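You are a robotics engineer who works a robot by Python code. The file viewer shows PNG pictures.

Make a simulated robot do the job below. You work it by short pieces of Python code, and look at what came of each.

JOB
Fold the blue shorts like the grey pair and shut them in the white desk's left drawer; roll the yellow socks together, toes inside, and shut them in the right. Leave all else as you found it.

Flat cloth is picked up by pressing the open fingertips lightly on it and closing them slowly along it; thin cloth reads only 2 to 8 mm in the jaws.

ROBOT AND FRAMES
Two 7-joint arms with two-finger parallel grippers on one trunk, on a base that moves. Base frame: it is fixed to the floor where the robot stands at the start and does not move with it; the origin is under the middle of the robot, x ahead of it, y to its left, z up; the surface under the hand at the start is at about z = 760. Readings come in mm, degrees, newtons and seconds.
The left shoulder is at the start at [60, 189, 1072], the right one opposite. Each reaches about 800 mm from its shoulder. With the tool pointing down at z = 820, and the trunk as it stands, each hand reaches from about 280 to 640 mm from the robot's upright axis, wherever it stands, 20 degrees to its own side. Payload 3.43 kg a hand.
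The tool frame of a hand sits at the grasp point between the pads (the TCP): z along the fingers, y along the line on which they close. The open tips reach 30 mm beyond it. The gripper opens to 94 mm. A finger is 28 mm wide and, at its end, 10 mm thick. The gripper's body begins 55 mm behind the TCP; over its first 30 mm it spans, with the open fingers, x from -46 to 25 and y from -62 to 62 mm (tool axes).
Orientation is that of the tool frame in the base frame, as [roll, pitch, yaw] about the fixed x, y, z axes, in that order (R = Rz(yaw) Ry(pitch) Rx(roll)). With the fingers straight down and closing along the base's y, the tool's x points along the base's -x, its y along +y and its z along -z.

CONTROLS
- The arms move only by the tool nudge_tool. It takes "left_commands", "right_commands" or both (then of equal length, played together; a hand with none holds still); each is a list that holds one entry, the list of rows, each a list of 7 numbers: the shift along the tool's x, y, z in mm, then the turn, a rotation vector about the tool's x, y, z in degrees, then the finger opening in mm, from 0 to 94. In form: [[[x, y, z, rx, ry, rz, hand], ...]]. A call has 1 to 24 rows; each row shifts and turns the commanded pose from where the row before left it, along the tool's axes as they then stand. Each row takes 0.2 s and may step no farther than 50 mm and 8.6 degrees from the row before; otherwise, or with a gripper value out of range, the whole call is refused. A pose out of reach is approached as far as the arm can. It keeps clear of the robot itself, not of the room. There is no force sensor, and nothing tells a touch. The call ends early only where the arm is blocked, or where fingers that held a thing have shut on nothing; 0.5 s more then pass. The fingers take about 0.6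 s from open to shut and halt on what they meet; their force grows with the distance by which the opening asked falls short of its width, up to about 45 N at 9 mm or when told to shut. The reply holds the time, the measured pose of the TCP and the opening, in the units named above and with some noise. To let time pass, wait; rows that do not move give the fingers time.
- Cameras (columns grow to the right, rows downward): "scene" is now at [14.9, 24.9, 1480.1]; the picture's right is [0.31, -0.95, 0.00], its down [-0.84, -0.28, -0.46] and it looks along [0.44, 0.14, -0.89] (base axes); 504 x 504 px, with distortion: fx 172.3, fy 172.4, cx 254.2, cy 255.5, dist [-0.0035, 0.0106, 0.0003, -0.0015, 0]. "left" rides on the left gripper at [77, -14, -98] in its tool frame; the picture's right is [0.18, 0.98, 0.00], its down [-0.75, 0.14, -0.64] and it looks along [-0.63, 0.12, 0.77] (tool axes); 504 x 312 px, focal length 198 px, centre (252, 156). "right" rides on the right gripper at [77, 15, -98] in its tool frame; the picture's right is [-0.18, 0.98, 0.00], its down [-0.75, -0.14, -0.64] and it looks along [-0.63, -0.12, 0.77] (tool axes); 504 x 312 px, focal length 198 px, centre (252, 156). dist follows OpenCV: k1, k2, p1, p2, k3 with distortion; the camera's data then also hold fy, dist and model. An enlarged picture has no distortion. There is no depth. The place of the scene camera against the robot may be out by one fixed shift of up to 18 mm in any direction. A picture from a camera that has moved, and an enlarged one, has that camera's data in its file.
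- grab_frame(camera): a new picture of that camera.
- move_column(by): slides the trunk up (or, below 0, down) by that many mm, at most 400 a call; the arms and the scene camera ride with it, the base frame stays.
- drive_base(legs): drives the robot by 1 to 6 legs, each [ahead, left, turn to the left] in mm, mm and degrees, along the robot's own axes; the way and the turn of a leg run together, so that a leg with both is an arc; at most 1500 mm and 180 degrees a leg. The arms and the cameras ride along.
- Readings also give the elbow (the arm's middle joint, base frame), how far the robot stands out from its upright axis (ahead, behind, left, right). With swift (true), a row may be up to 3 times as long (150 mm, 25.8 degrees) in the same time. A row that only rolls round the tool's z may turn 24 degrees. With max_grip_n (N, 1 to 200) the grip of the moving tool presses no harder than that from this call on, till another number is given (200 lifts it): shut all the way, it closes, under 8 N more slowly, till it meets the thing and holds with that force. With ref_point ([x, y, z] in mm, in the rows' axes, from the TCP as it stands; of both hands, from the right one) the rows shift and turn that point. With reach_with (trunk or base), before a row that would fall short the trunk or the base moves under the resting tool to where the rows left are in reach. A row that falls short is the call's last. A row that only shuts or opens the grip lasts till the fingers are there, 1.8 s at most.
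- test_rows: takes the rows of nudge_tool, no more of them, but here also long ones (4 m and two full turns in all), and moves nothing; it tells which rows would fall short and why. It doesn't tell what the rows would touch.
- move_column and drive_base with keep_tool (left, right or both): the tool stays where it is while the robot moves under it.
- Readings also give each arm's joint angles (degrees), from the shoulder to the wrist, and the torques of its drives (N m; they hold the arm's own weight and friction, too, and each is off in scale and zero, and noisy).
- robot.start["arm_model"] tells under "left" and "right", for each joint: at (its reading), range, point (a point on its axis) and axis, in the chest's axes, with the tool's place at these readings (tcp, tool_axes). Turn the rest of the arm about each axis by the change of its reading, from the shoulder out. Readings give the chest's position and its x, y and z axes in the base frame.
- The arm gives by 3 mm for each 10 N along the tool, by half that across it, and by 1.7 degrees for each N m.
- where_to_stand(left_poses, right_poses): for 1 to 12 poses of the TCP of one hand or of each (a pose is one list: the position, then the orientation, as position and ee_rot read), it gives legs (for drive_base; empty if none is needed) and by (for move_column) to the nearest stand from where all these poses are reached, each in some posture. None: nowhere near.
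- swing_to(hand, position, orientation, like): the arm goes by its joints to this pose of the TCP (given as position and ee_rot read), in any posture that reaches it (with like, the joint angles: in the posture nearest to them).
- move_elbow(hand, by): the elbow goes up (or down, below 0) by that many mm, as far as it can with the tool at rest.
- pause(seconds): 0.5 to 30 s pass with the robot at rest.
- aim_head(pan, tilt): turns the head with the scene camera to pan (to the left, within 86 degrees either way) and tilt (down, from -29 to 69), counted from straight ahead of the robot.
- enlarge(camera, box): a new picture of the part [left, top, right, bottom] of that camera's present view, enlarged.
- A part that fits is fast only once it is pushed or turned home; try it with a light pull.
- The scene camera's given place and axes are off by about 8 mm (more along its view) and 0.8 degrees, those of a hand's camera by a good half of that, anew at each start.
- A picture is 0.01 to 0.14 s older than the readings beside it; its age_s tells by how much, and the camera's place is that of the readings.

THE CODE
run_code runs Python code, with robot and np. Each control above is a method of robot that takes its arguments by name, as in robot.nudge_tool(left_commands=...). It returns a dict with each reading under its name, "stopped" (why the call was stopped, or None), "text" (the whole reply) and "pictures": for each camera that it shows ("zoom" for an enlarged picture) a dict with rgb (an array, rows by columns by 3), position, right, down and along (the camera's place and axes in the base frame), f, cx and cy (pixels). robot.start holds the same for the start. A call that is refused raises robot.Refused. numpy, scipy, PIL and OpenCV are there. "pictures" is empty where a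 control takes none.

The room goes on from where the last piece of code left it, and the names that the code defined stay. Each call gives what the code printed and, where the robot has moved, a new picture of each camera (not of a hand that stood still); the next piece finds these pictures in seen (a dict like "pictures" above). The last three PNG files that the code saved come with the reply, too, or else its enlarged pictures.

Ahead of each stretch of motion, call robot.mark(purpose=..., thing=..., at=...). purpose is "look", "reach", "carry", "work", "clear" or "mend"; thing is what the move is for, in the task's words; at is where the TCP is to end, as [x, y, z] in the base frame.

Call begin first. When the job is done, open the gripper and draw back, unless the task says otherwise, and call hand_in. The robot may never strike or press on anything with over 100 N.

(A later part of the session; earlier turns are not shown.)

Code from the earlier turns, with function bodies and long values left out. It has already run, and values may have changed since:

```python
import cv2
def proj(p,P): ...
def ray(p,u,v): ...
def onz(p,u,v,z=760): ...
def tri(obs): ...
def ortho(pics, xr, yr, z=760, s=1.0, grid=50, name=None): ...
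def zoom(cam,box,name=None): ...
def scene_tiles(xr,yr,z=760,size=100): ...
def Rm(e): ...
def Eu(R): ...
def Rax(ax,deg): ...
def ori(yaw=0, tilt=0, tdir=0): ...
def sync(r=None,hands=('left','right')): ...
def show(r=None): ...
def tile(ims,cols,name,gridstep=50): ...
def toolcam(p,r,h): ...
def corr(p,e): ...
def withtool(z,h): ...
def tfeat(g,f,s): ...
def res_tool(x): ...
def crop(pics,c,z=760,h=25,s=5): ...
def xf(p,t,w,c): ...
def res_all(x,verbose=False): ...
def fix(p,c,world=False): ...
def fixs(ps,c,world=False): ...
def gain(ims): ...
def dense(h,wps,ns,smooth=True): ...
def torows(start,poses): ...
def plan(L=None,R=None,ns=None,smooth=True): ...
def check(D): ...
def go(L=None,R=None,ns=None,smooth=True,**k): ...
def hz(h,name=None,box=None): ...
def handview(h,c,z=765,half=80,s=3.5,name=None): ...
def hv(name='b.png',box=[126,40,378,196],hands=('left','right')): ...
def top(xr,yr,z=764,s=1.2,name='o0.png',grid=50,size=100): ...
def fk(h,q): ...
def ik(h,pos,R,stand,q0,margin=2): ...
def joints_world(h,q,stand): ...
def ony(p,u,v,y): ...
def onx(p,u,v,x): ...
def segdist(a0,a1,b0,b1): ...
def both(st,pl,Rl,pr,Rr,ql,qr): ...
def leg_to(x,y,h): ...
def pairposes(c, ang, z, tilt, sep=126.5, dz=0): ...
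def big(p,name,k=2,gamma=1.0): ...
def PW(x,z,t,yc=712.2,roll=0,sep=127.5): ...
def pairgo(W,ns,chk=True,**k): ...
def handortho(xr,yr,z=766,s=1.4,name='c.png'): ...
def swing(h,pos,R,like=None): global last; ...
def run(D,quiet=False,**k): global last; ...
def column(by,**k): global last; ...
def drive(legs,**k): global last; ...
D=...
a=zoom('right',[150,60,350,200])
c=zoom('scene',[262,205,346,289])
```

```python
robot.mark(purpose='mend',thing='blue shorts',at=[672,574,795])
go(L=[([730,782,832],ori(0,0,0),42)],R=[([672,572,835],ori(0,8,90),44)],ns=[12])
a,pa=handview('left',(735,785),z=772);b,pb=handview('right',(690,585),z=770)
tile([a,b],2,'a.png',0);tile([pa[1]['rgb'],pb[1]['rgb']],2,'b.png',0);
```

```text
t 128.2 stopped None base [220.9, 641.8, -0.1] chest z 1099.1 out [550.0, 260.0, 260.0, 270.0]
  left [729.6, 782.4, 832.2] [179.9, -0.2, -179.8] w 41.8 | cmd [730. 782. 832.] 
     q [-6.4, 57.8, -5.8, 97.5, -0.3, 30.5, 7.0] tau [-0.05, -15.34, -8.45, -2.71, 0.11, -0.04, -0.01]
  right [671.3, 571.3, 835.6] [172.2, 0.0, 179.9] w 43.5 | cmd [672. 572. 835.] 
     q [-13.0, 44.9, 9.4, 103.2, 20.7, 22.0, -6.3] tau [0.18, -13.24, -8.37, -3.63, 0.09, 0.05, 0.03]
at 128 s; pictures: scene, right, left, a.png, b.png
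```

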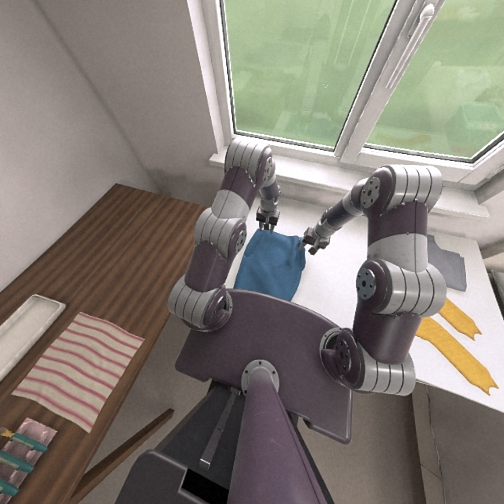

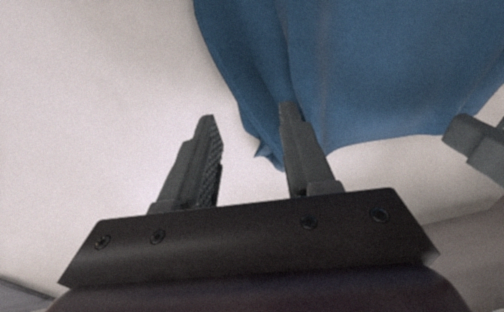

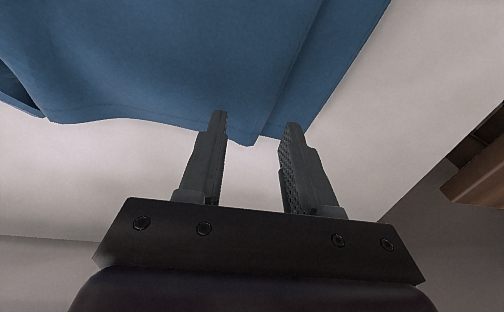

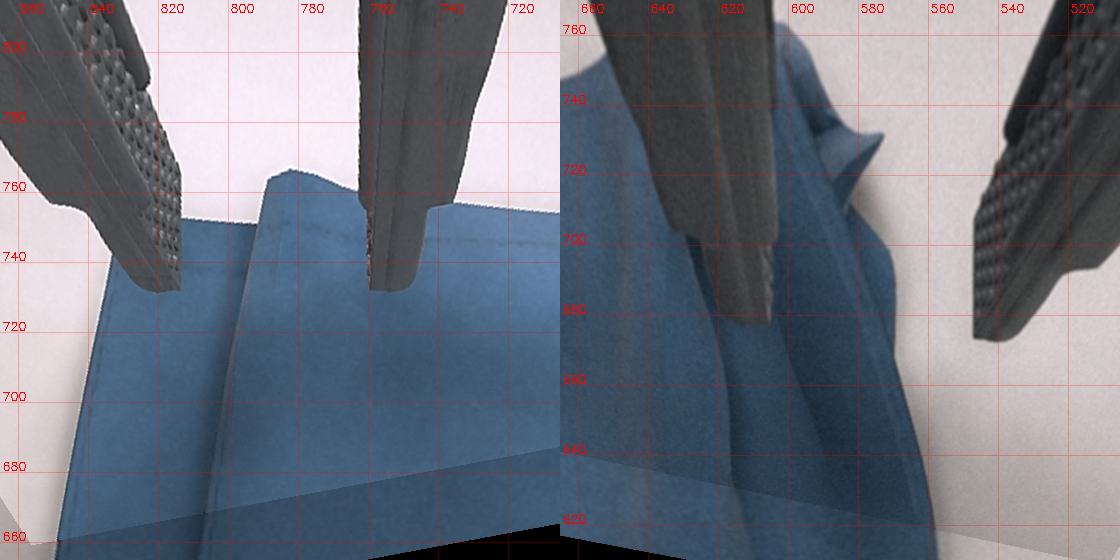

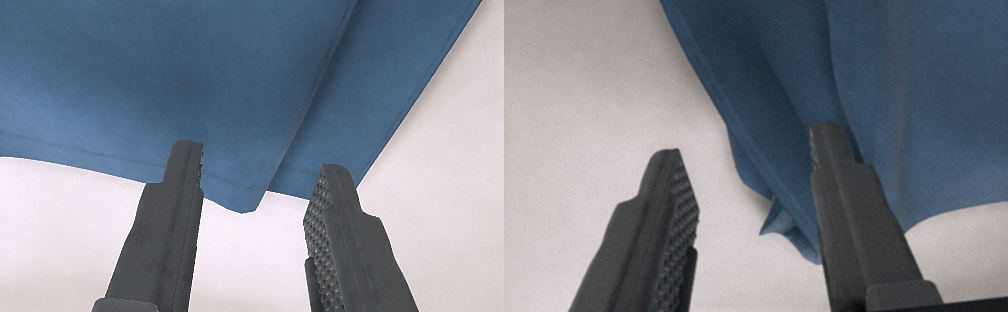

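```python
go(L=[([722,786,806],None,42),([722,786,797],None,42)],R=[([678,576,803],None,44),([678,576,792.5],None,44)],ns=[3,2])
hv('a.png')
go(L=[([722,770,798],None,8),([722,768,798],None,0)],R=[([678,589,793],ori(0,13,90),10),([678,591,793],None,0)],ns=[8,1],smooth=False,max_grip_n=12)
hv('b.png');
```

```text
t 129.5 stopped None base [220.9, 641.8, -0.1] chest z 1099.2 out [540.0, 260.0, 260.0, 270.0]
  left [721.3, 785.9, 797.2] [179.9, -0.2, -179.9] w 41.8 | cmd [722. 786. 797.] 
     q [-6.0, 61.1, -3.6, 97.0, -0.3, 25.6, 6.5] tau [0.49, -15.04, -8.59, -2.79, 0.08, -0.05, -0.02]
  right [677.7, 575.2, 795.2] [172.1, 0.0, -179.9] w 43.5 | cmd [678.  576.  792.5] 
     q [-13.3, 51.1, 11.1, 98.0, 23.9, 19.3, -9.5] tau [-0.54, -11.56, -7.12, -3.06, 0.08, -0.23, 0.04]
t 132.0 stopped None base [220.9, 641.9, -0.1] chest z 1099.2 out [540.0, 260.0, 260.0, 270.0]
  left [721.2, 768.2, 798.5] [179.9, -0.1, -179.9] w 11.2 | cmd [722. 768. 798.] 
     q [-8.3, 61.1, -3.6, 96.5, -0.2, 26.1, 8.7] tau [-0.18, -14.55, -8.61, -2.75, -0.01, -0.02, 0.01]
  right [677.7, 590.7, 795.9] [166.9, 0.2, -180.0] w 13.6 | cmd [678. 591. 793.] 
     q [-12.9, 49.8, 14.6, 95.9, 38.2, 20.8, -23.3] tau [0.47, -11.64, -5.9, -1.6, -0.03, -0.12, 0.12]
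at 132 s; pictures: scene, right, left, a.png, b.png
```

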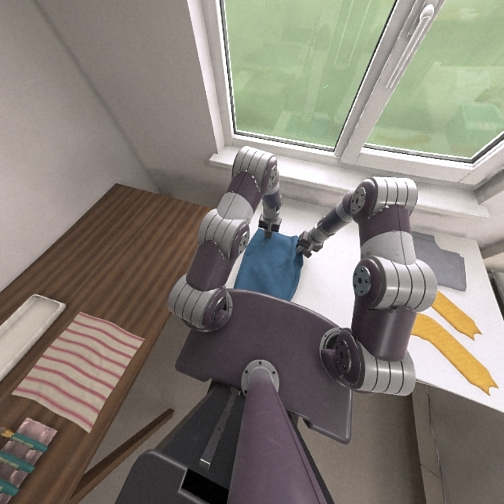

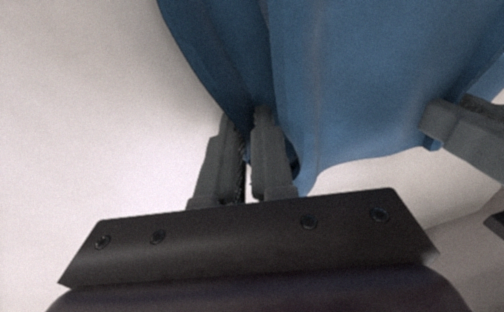

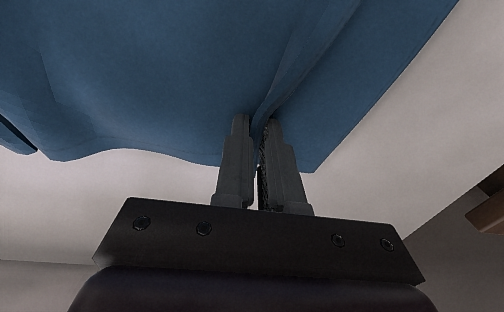

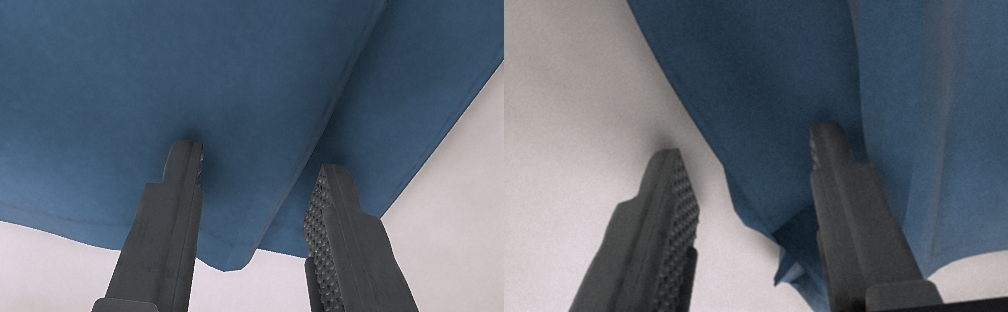

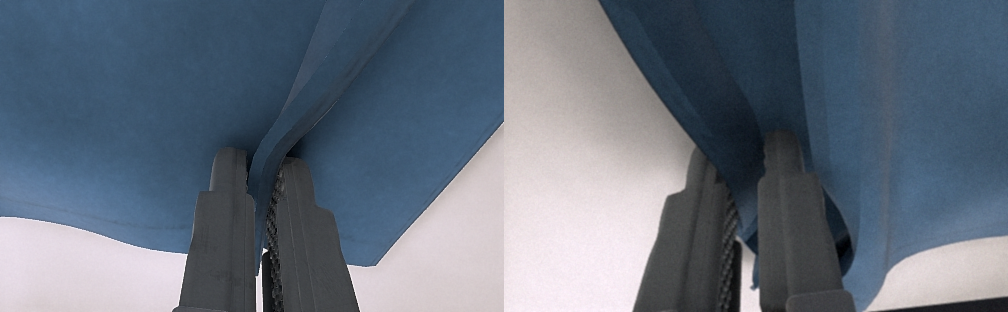

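```python
go(L=[([722,771,815],None,0),([722,777,828],None,0)],R=[([679,583,825],ori(0,20,90),0),([680,549,845],ori(0,30,90),0)],ns=[3,4])
T5=top((450,850),(420,920),s=2,z=766,name='o1.png')
hv('b.png',box=[100,40,400,226]);
```

```text
t 135.3 stopped None base [220.9, 641.8, -0.1] chest z 1099.1 out [540.0, 260.0, 260.0, 270.0]
  left [721.1, 776.9, 827.4] [-180.0, -0.1, -179.9] w 10.9 | cmd [722. 777. 828.] 
     q [-7.2, 56.8, -4.1, 98.8, -0.1, 28.5, 7.5] tau [-0.29, -14.31, -8.77, -3.08, -0.07, 0.06, 0.07]
  right [678.8, 548.2, 845.0] [150.0, 0.0, 180.0] w 4.1 | cmd [680. 549. 845.] 
     q [1.2, 41.3, 20.9, 95.9, 56.4, 36.9, -51.8] tau [-0.45, -13.76, -8.92, -2.83, 0.12, 0.32, 0.17]
at 136 s; pictures: scene, right, left, o1.png, b.png
```

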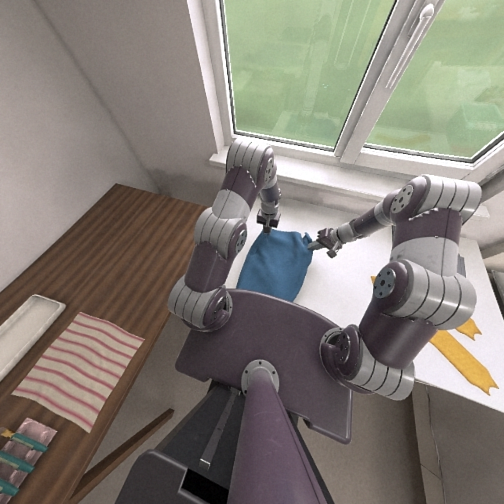

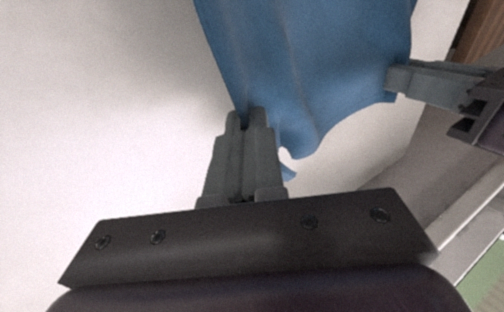

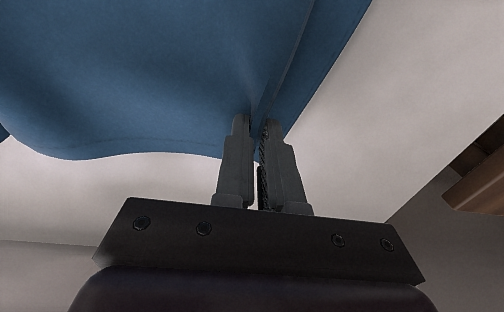

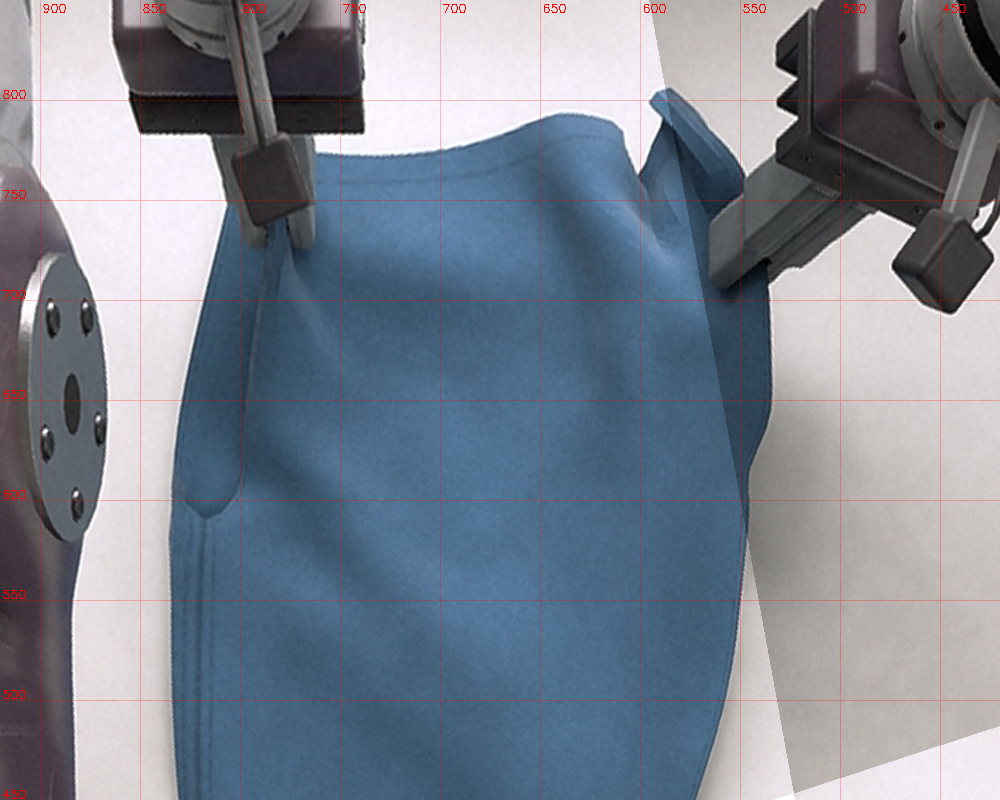

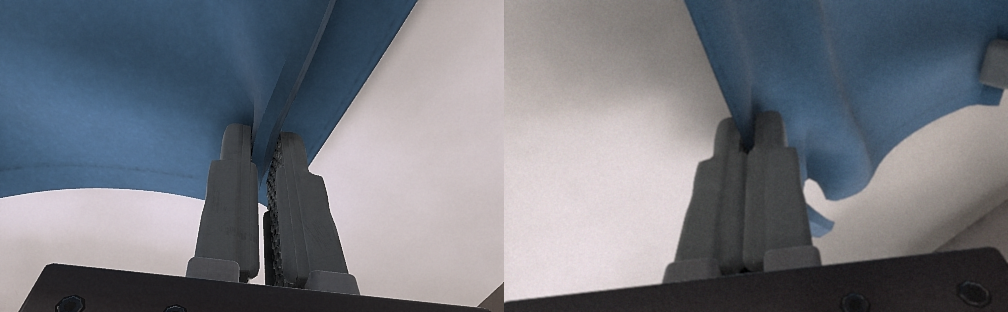

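```python
c=zoom('scene',[262,205,346,289]);big(c,'c.png',gamma=0.85)
a=zoom('left',[0,60,200,184]);big(a,'a.png',gamma=0.7)
b=zoom('right',[230,90,400,195]);big(b,'b.png',gamma=0.7)
```

```text
at 136 s; pictures: c.png, a.png, b.png
```

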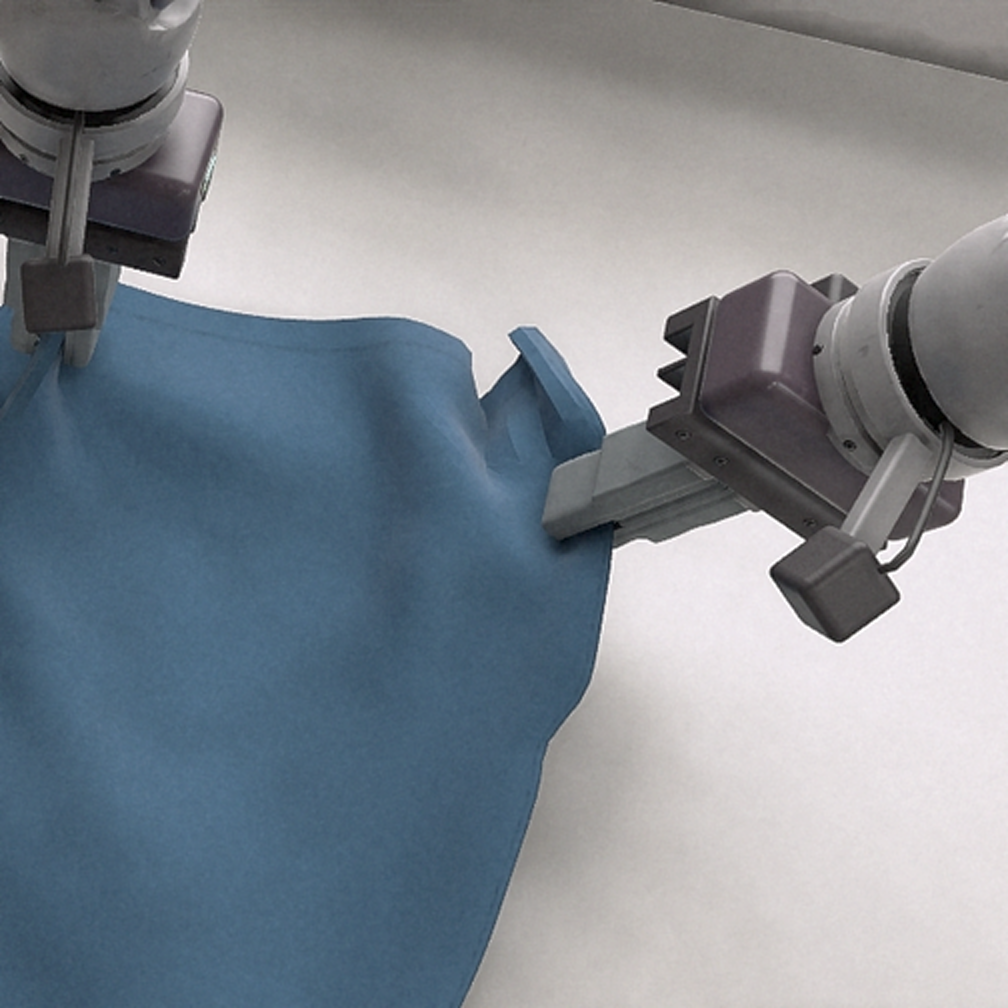

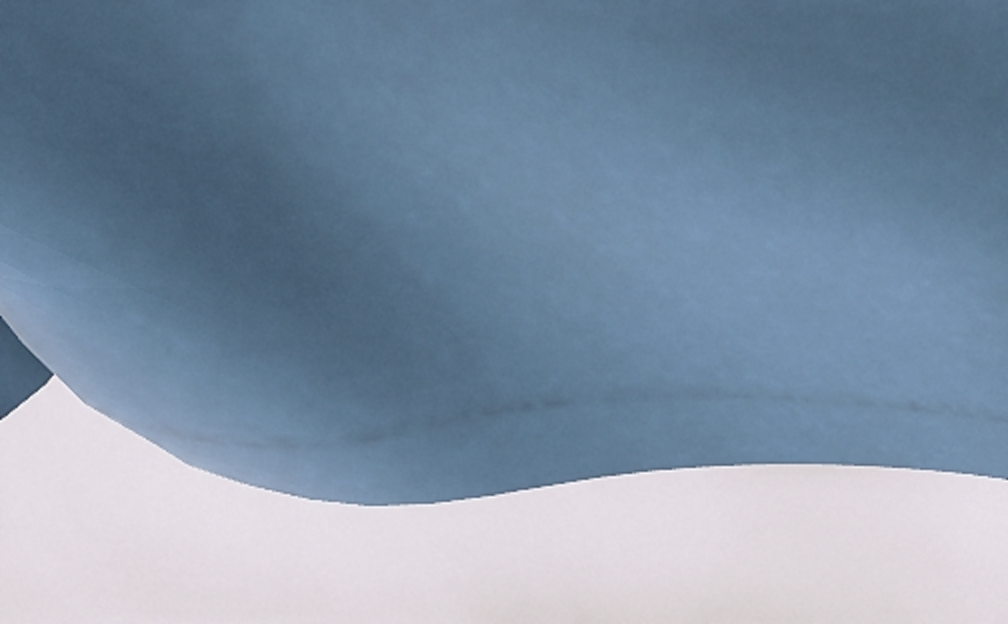

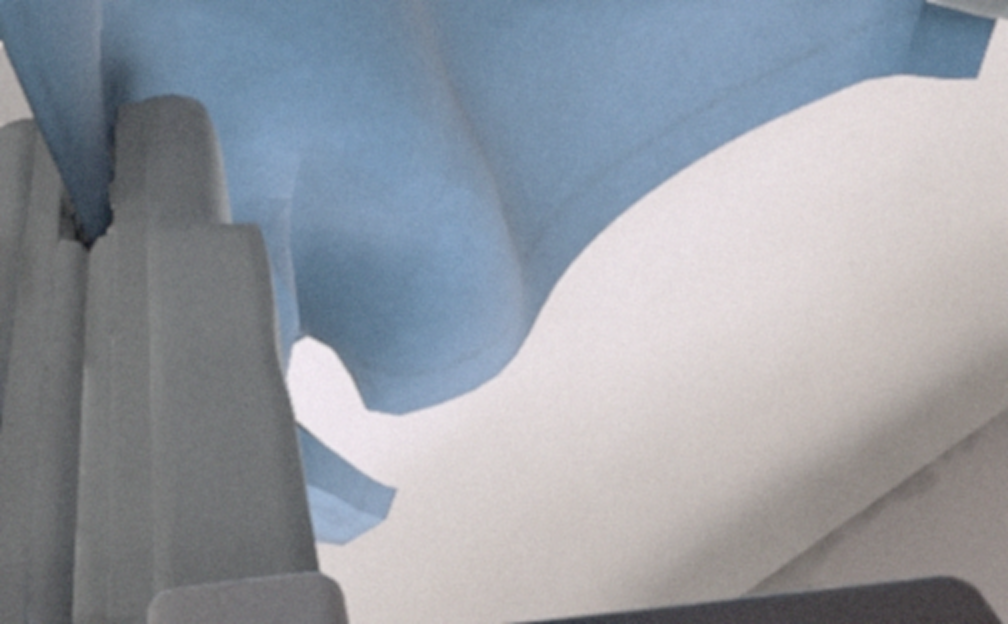

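```python
go(L=[([720,774,803],None,0),([720,778,803],None,24),([720,795,820],None,40),([690,850,870],None,60)],
   R=[([678,538,801],None,0),([678,537,802],None,20),([678,505,812],None,26),([720,520,860],ori(20,10,90),70)],ns=[3,1,3,4])
T5=top((450,850),(420,920),s=2,z=766,name='o1.png')
c=zoom('scene',[262,205,346,289]);big(c,'c.png',gamma=0.85)
b=zoom('right',[200,50,460,212]);big(b,'b.png',gamma=0.8)
```

```text
t 138.8 stopped None base [220.9, 641.8, -0.1] chest z 1099.9 out [550.0, 260.0, 260.0, 270.0]
  left [689.6, 850.3, 869.9] [-180.0, 0.2, -179.9] w 59.8 | cmd [690. 850. 870.] 
     q [2.6, 45.6, -1.3, 108.5, 0.0, 26.9, -2.4] tau [-0.08, -12.91, -8.09, -2.65, 0.0, 0.06, 0.0]
  right [718.7, 520.7, 859.9] [170.4, 3.4, -160.5] w 69.7 | cmd [720. 520. 860.] 
     q [-4.0, 46.3, 7.9, 94.1, 19.2, 32.4, -32.3] tau [-0.16, -14.58, -8.75, -3.51, 0.2, -0.03, 0.02]
at 139 s; pictures: scene, right, left, o1.png, c.png, b.png
```

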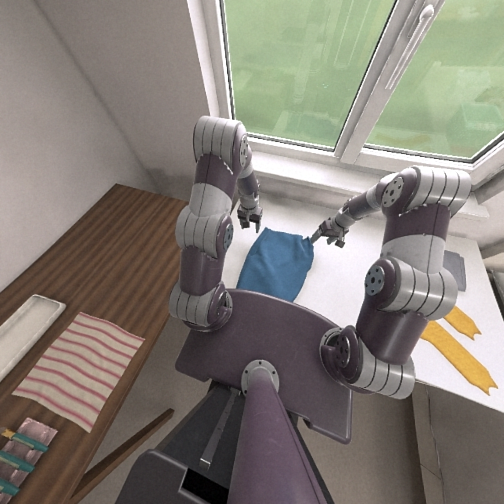

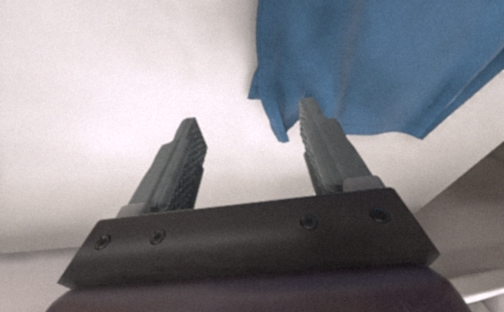

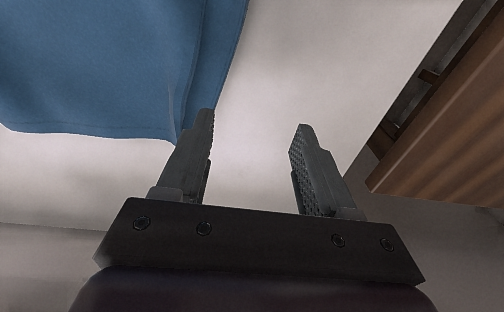

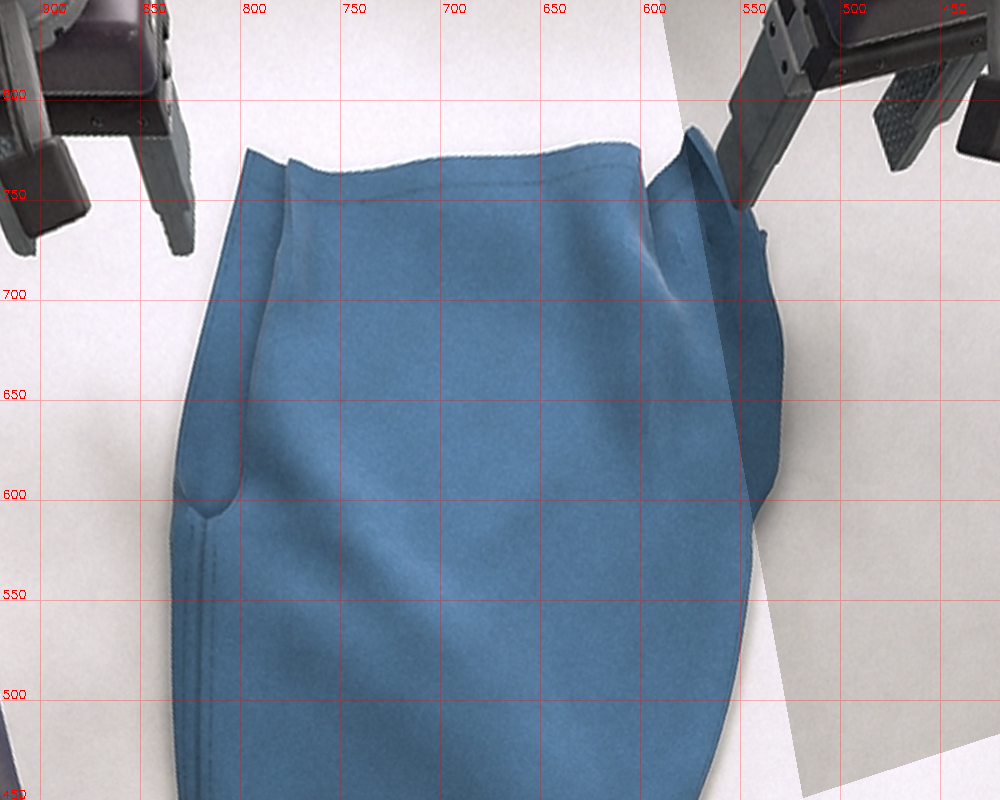

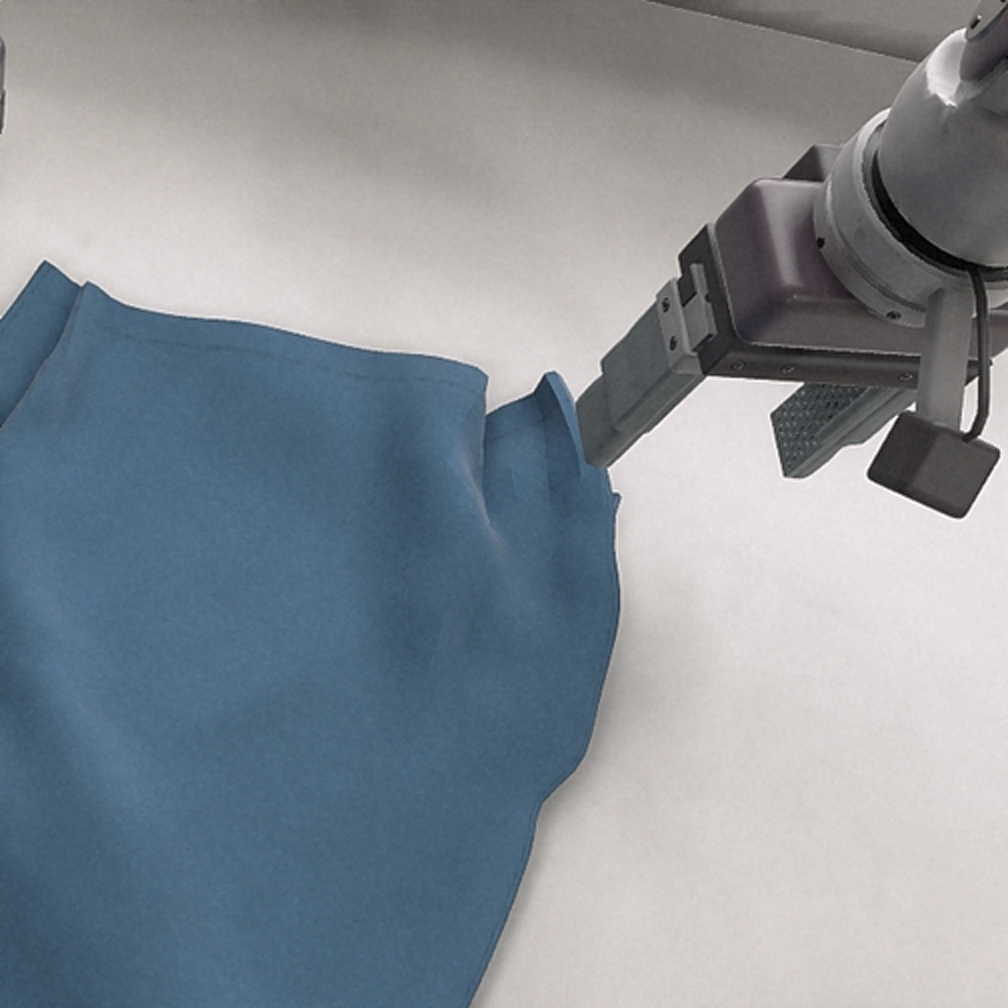

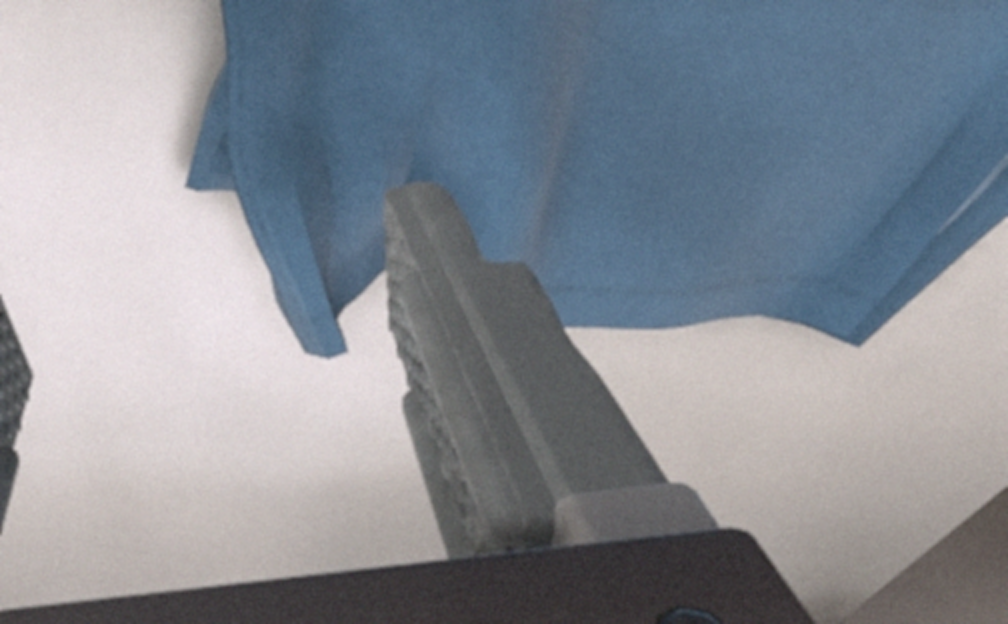

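```python
go(R=[([742,550,838],ori(0,0,0),70),([742,550,800],None,70),([738,485,800],None,70),([720,470,850],None,70)],ns=[4,3,6,3])
T5=top((450,850),(420,920),s=2,z=766,name='o1.png')
c=zoom('scene',[262,205,346,289]);big(c,'c.png',gamma=0.85)
b=zoom('right',[240,40,500,202]);big(b,'b.png',gamma=0.8)
```

```text
t 143.1 stopped None base [220.9, 641.8, -0.1] chest z 1099.9 out [550.0, 260.0, 260.0, 270.0]
  left [689.6, 850.2, 869.9] [-180.0, 0.2, -179.9] w 59.8 | cmd [690. 850. 870.] 
     q [2.6, 45.6, -1.3, 108.5, -0.1, 26.9, -2.4] tau [-0.25, -12.95, -8.24, -2.67, -0.06, 0.04, 0.09]
  right [719.0, 470.4, 850.9] [179.9, -0.1, -180.0] w 69.7 | cmd [720. 470. 850.] 
     q [-2.1, 46.8, 8.4, 93.7, 0.1, 31.0, 1.8] tau [-0.13, -14.41, -9.11, -3.84, -0.04, 0.04, 0.07]
at 143 s; pictures: scene, right, o1.png, c.png, b.png
```

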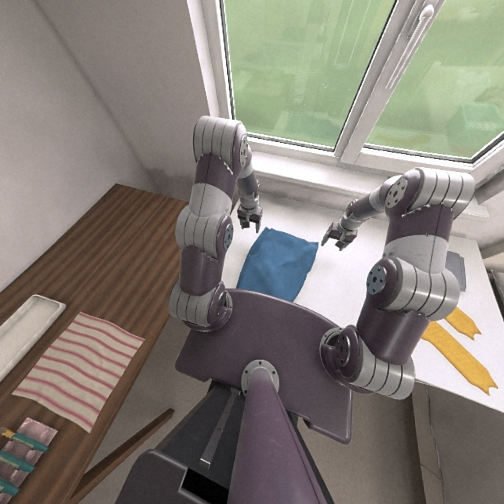

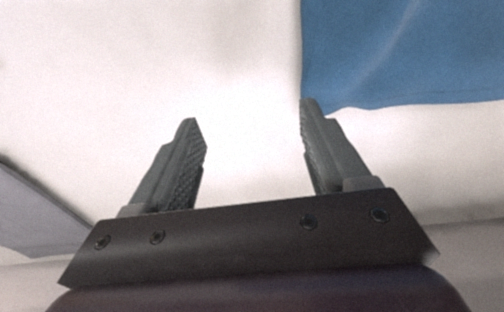

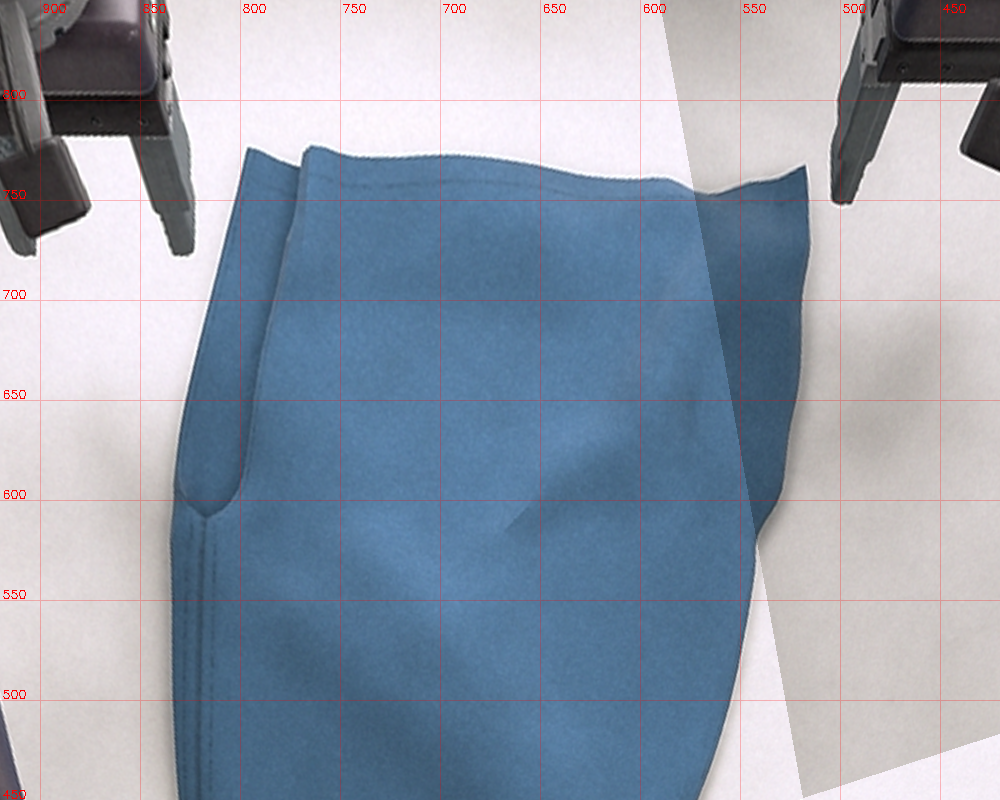

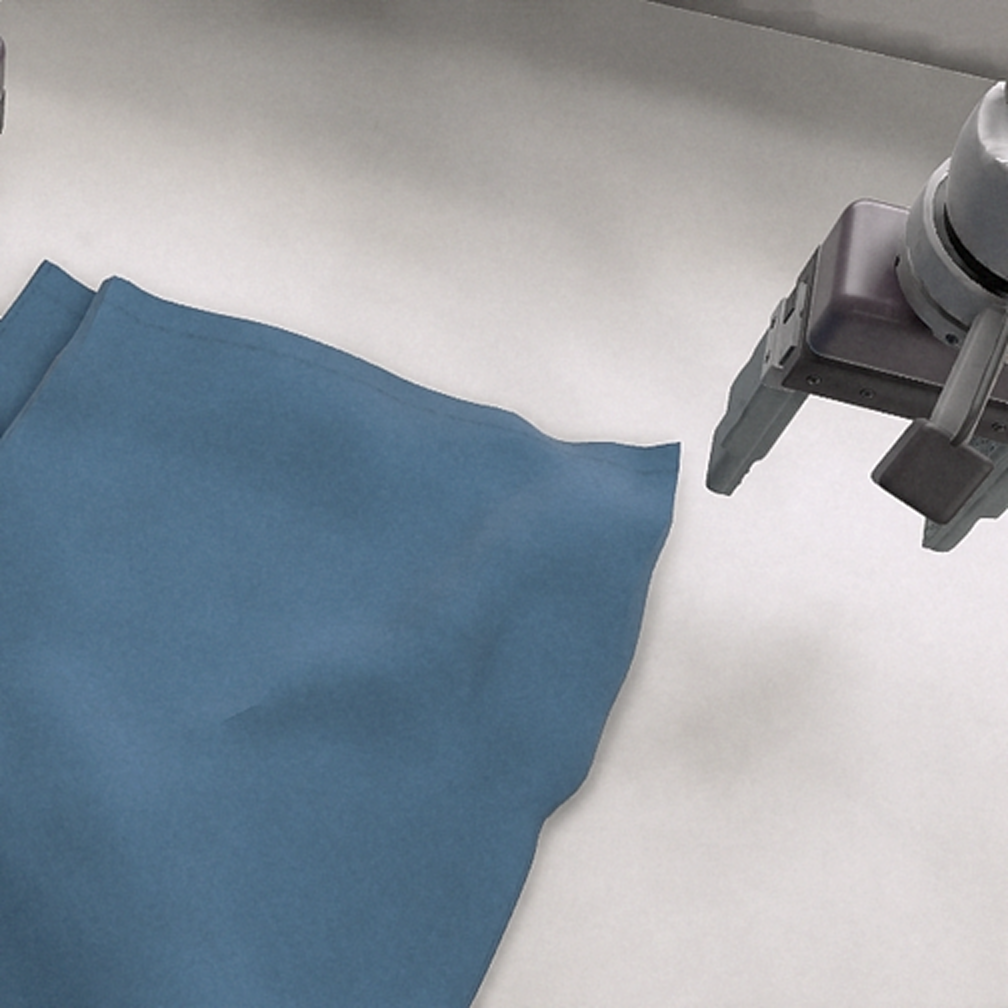

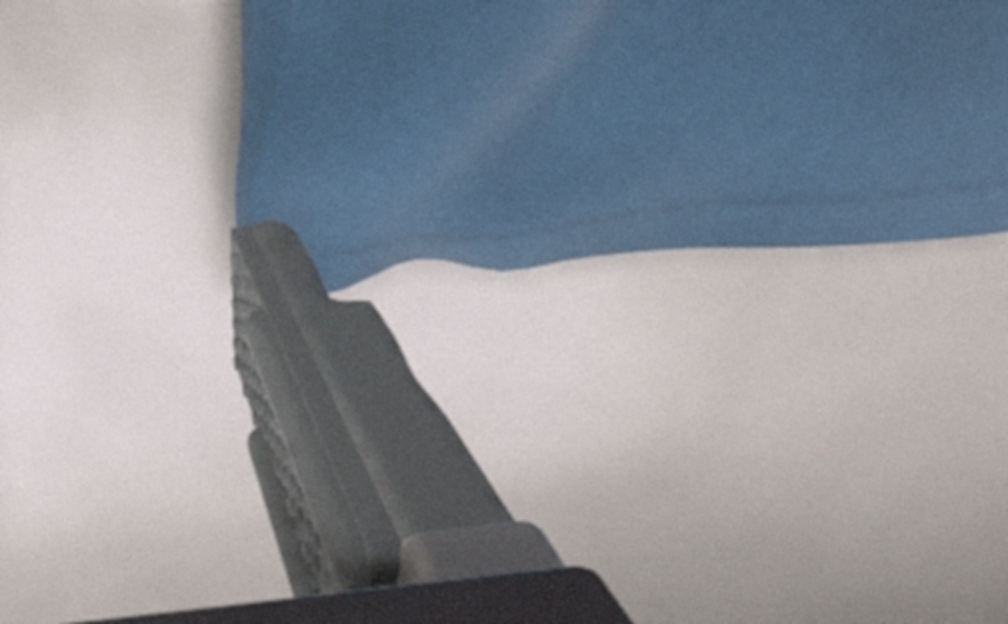

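```python
robot.mark(purpose='reach',thing='blue shorts',at=[285,805,775])
drive([leg_to(-190,655,0)])
T5=top((230,850),(420,920),s=1.6,z=766,name='o1.png')
c=zoom('scene',[245,215,329,299]);big(c,'c.png',gamma=0.85)
```

```text
t 146.1 stopped None base [-188.8, 658.2, -0.3] chest z 1100.1 out [540.0, 260.0, 260.0, 270.0]
  left [276.5, 864.8, 870.7] [-180.0, 0.1, -179.8] w 59.8 | cmd [276.5 864.8 870.7] 
     q [2.6, 45.6, -1.3, 108.4, -0.1, 27.2, -2.3] tau [-0.1, -12.47, -8.32, -3.29, -0.02, 0.09, 0.07]
  right [307.1, 484.6, 851.1] [179.9, 0.0, -179.9] w 69.7 | cmd [307.1 484.6 851.1] 
     q [-2.1, 46.8, 8.4, 93.8, 0.1, 30.9, 1.8] tau [-0.52, -14.14, -9.32, -3.96, 0.04, 0.03, 0.12]
at 146 s; pictures: scene, right, left, o1.png, c.png
```

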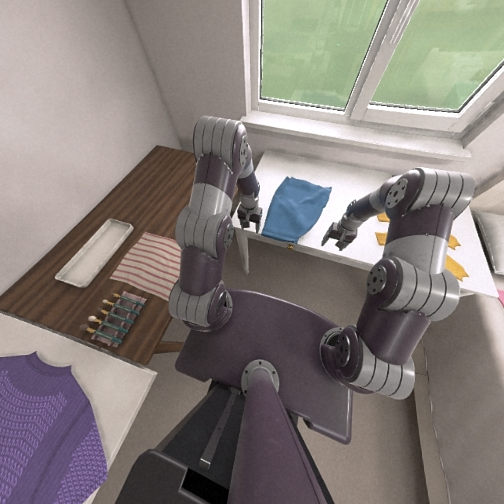

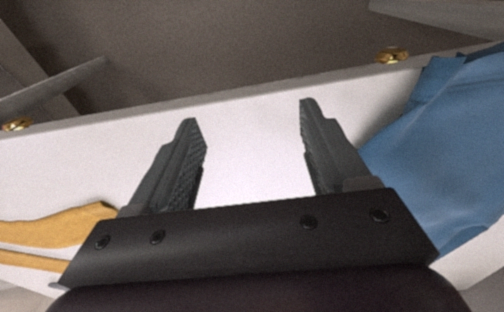

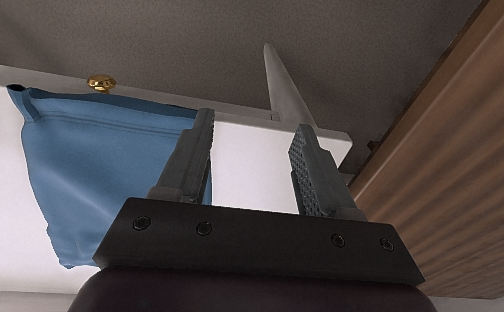

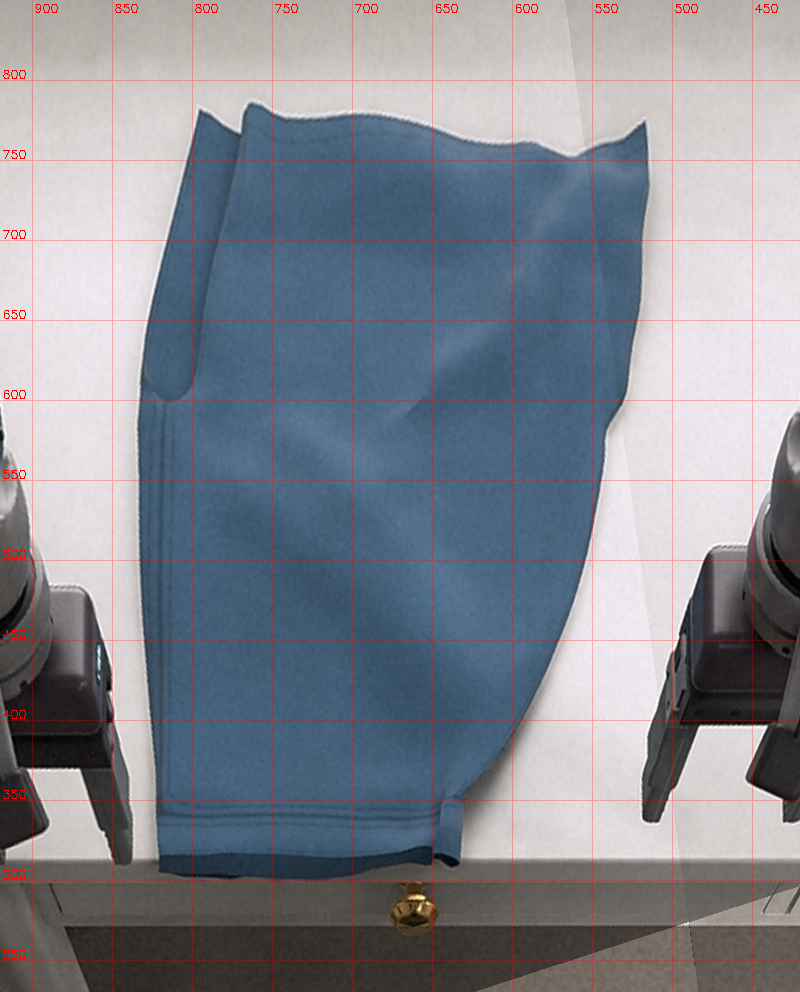

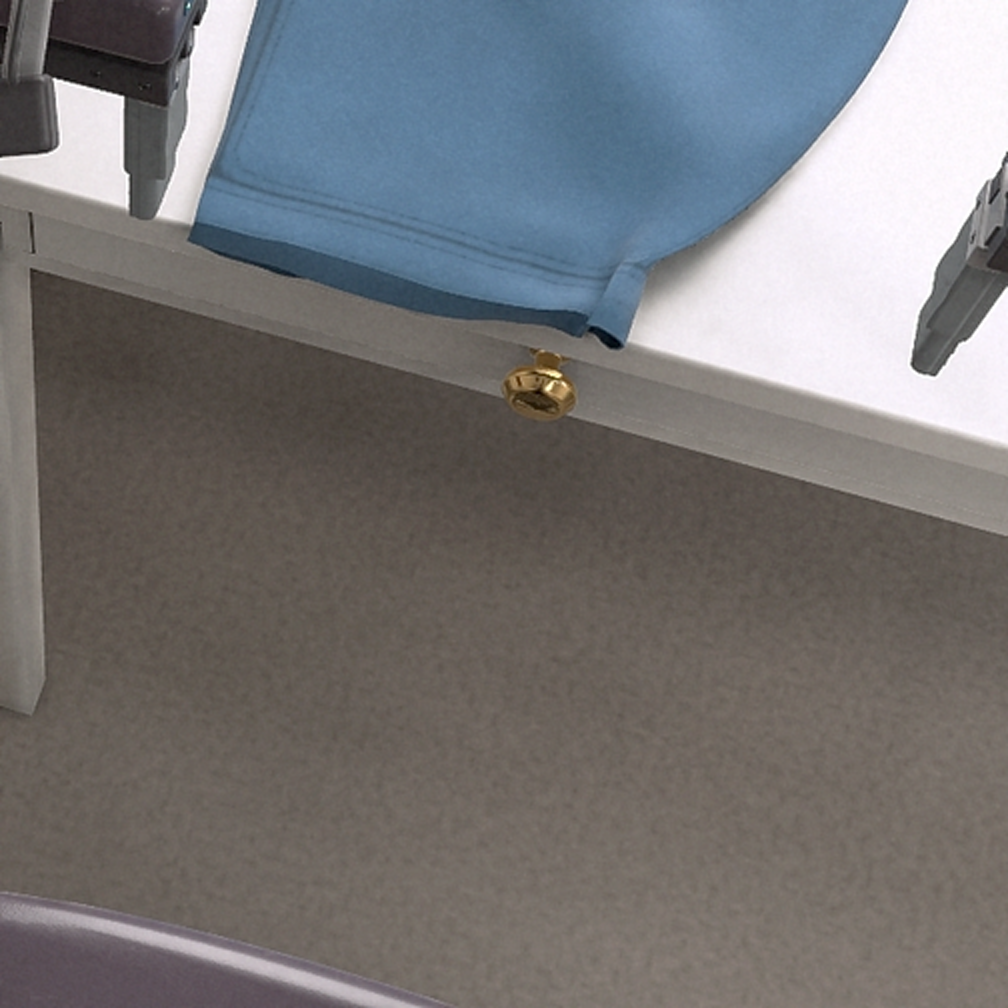

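```python
qL=np.array([-8,40,10,100,0,10,-80.]);qR=np.array([-30,40,10,100,0,20,-60.])
for st in [(-189,658,0,1100),(-189,658,0,1040)]:
  for x,z,t in [(287,815,35),(309,782,35),(330,870,25),(390,950,10)]:
    a=both(st,[x,800,z],ori(-90,t,0),[x,668,z],ori(90,t,0),qL,qR);print(st,x,a[2:],np.round(a[0]),np.round(a[1]))
for st in [(180,658,0,1100),(230,658,0,1100),(280,658,0,1100)]:
  for x,z,t in [(760,900,5),(790,825,0),(790,825,-15)]:
    a=both(st,[x,800,z],ori(-90,t,0),[x,668,z],ori(90,t,0),qL,qR);print(st,x,a[2:],np.round(a[0]),np.round(a[1]))
D=plan(L=[([275,830,850],ori(-45,15,0),45),([285,802,822],ori(-90,32,0),36)],R=[([285,590,845],ori(45,15,0),45),([280,666,820],ori(90,32,0),36)],ns=[6,6]);check(D)
```

```text
(-189, 658, 0, 1100) 287 (0, 0, 132) [ -9.  40.  26. 112.   9. -34. -90.] [ -34.   51.   11.  109.   43.  -28. -101.]
(-189, 658, 0, 1100) 309 (0, 0, 132) [ -8.  48.  25. 105.   9. -33. -90.] [ -32.   58.   10.  101.   42.  -27. -102.]
(-189, 658, 0, 1100) 330 (0, 0, 132) [  -7.   45.    1.  115.   30.   -6. -114.] [-28.  30.  40.  76. -45.  17. -21.]
(-189, 658, 0, 1100) 390 (0, 0, 132) [ -5.  46.   1.  83.  -1.  41. -84.] [-22.  54.  -2.  70.  -5.  49. -65.]
(-189, 658, 0, 1040) 287 (0, 0, 132) [ -9.  31.  22. 119.  11. -27. -93.] [-34.   2.  83.  58. -70.  20.   8.]
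(-189, 658, 0, 1040) 309 (0, 0, 132) [ -8.  38.  22. 112.  10. -28. -92.] [-32.  10.  89.  41. -65.  20.   0.]
(-189, 658, 0, 1040) 330 (0, 0, 132) [ -7.  23.  25. 100. -23.   8. -61.] [-28.  32.  20.  91. -37.  19. -28.]
(-189, 658, 0, 1040) 390 (0, 8, 133) [ -5.  42.  -2.  81.  -1.  50. -84.] [-22.  53. -12.  76.  -5.  53. -65.]
(180, 658, 0, 1100) 760 (0, 0, 132) [ -5.  54.   1.  77.  -1.  44. -84.] [-22.  62.  -3.  64.  -2.  52. -67.]
(180, 658, 0, 1100) 790 (0, 17, 135) [ -5.  76.  -7.  58.   0.  53. -85.] [-20.  82. -12.  54.  -0.  53. -70.]
(180, 658, 0, 1100) 790 (51, 65, 144) [ -4.  77. -12.  66.   1.  53. -86.] [-19.  79. -12.  60.   5.  53. -74.]
(230, 658, 0, 1100) 760 (0, 0, 132) [ -6.  45.   5.  91.  -1.  35. -84.] [-24.  52.   2.  80.  -3.  42. -64.]
(230, 658, 0, 1100) 790 (0, 0, 132) [ -5.  62.   2.  75.   0.  41. -85.] [-22.  70.  -2.  62.  -0.  49. -68.]
(230, 658, 0, 1100) 790 (28, 42, 139) [ -5.  73. -12.  75.   2.  53. -86.] [-20.  76. -12.  69.   6.  53. -73.]
(280, 658, 0, 1100) 760 (0, 0, 132) [ -7.  37.   8. 103.  -1.  27. -82.] [-26.  43.   6.  92.  -4.  34. -60.]
(280, 658, 0, 1100) 790 (0, 0, 132) [ -6.  53.   7.  88.   0.  31. -84.] [-24.  60.   4.  77.  -0.  39. -66.]
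(280, 658, 0, 1100) 790 (5, 19, 135) [ -5.  70. -12.  83.   2.  53. -86.] [-22.  73. -12.  77.   7.  53. -73.]
left 12 max step 7.2 8.0
right 12 max step 20.3 8.0
every row is in reach
at 146 s; pictures: scene
```

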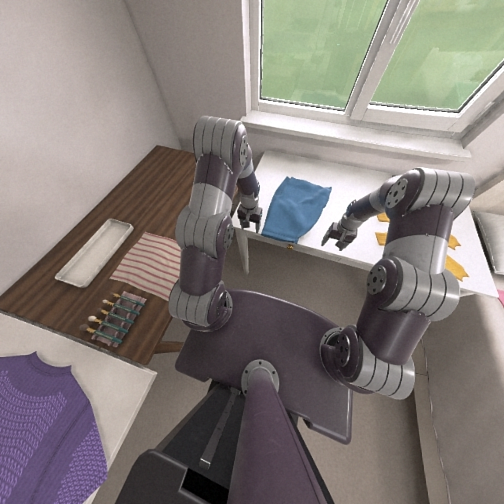

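```python
def tcp_from_tip(A,w,t,tdir=0):
    # A: inner corner of the lower finger's tip; fingers lean by t toward tdir
    h=np.array([np.cos(np.radians(tdir)),np.sin(np.radians(tdir)),0]);z=np.array([0,0,1.]);s,c_=np.sin(np.radians(t)),np.cos(np.radians(t))
    return np.array(A,float)+(w/2)*(h*c_+z*s)-30*(h*s-z*c_)
print(tcp_from_tip([296,0,751],44,22),tcp_from_tip([311,0,764],6,22))
D=plan(L=[([282,830,895],ori(-45,11,0),50),([292,802,920],ori(-90,22,0),44)],R=[([292,590,890],ori(45,11,0),50),([286,666,919],ori(90,22,0),44)],ns=[6,6]);run(D,quiet=True)
column(-100)
def sideview(h,y,xr=(250,400),zr=(700,830),s=4,box=[126,40,378,196]):
    p=fix(zoom(h,box),h)
    xs=np.arange(xr[0],xr[1],1/s);zs=np.arange(zr[1],zr[0],-1/s);X,Zz=np.meshgrid(xs,zs)
    uv=proj(p,np.stack([X,np.full_like(X,y),Zz],-1)).astype(np.float32)
    return cv2.remap(p['rgb'],uv[...,0],uv[...,1],cv2.INTER_CUBIC)
a,pa=handview('left',(320,800),z=761);b,pb=handview('right',(320,660),z=761)
tile([a,b],2,'a.png',0);tile([pa[1]['rgb'],pb[1]['rgb']],2,'b.png',0);
```

```text
[305.16   0.   787.06] [302.54   0.   792.94]
t 150.8 stopped None base [-188.8, 658.2, -0.3] chest z 1000.0 out [520.0, 260.0, 260.0, 280.0]
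  left [292.6, 802.0, 819.8] [158.2, 0.0, 90.0] w 44.5 | cmd [292.6 802.  819.8] 
     q [-7.4, 27.0, 12.8, 115.1, -39.1, 4.3, -44.0] tau [0.18, -10.36, -8.46, -3.05, 0.0, -0.3, -0.03]
  right [285.8, 666.6, 819.5] [-157.9, -0.1, -90.1] w 43.9 | cmd [285.8 666.6 819.5] 
     q [-30.5, 30.6, 15.3, 102.4, -42.4, 16.6, -20.2] tau [-0.08, -12.08, -8.93, -4.01, -0.21, -0.29, 0.08]
at 151 s; pictures: scene, right, left, a.png, b.png
```

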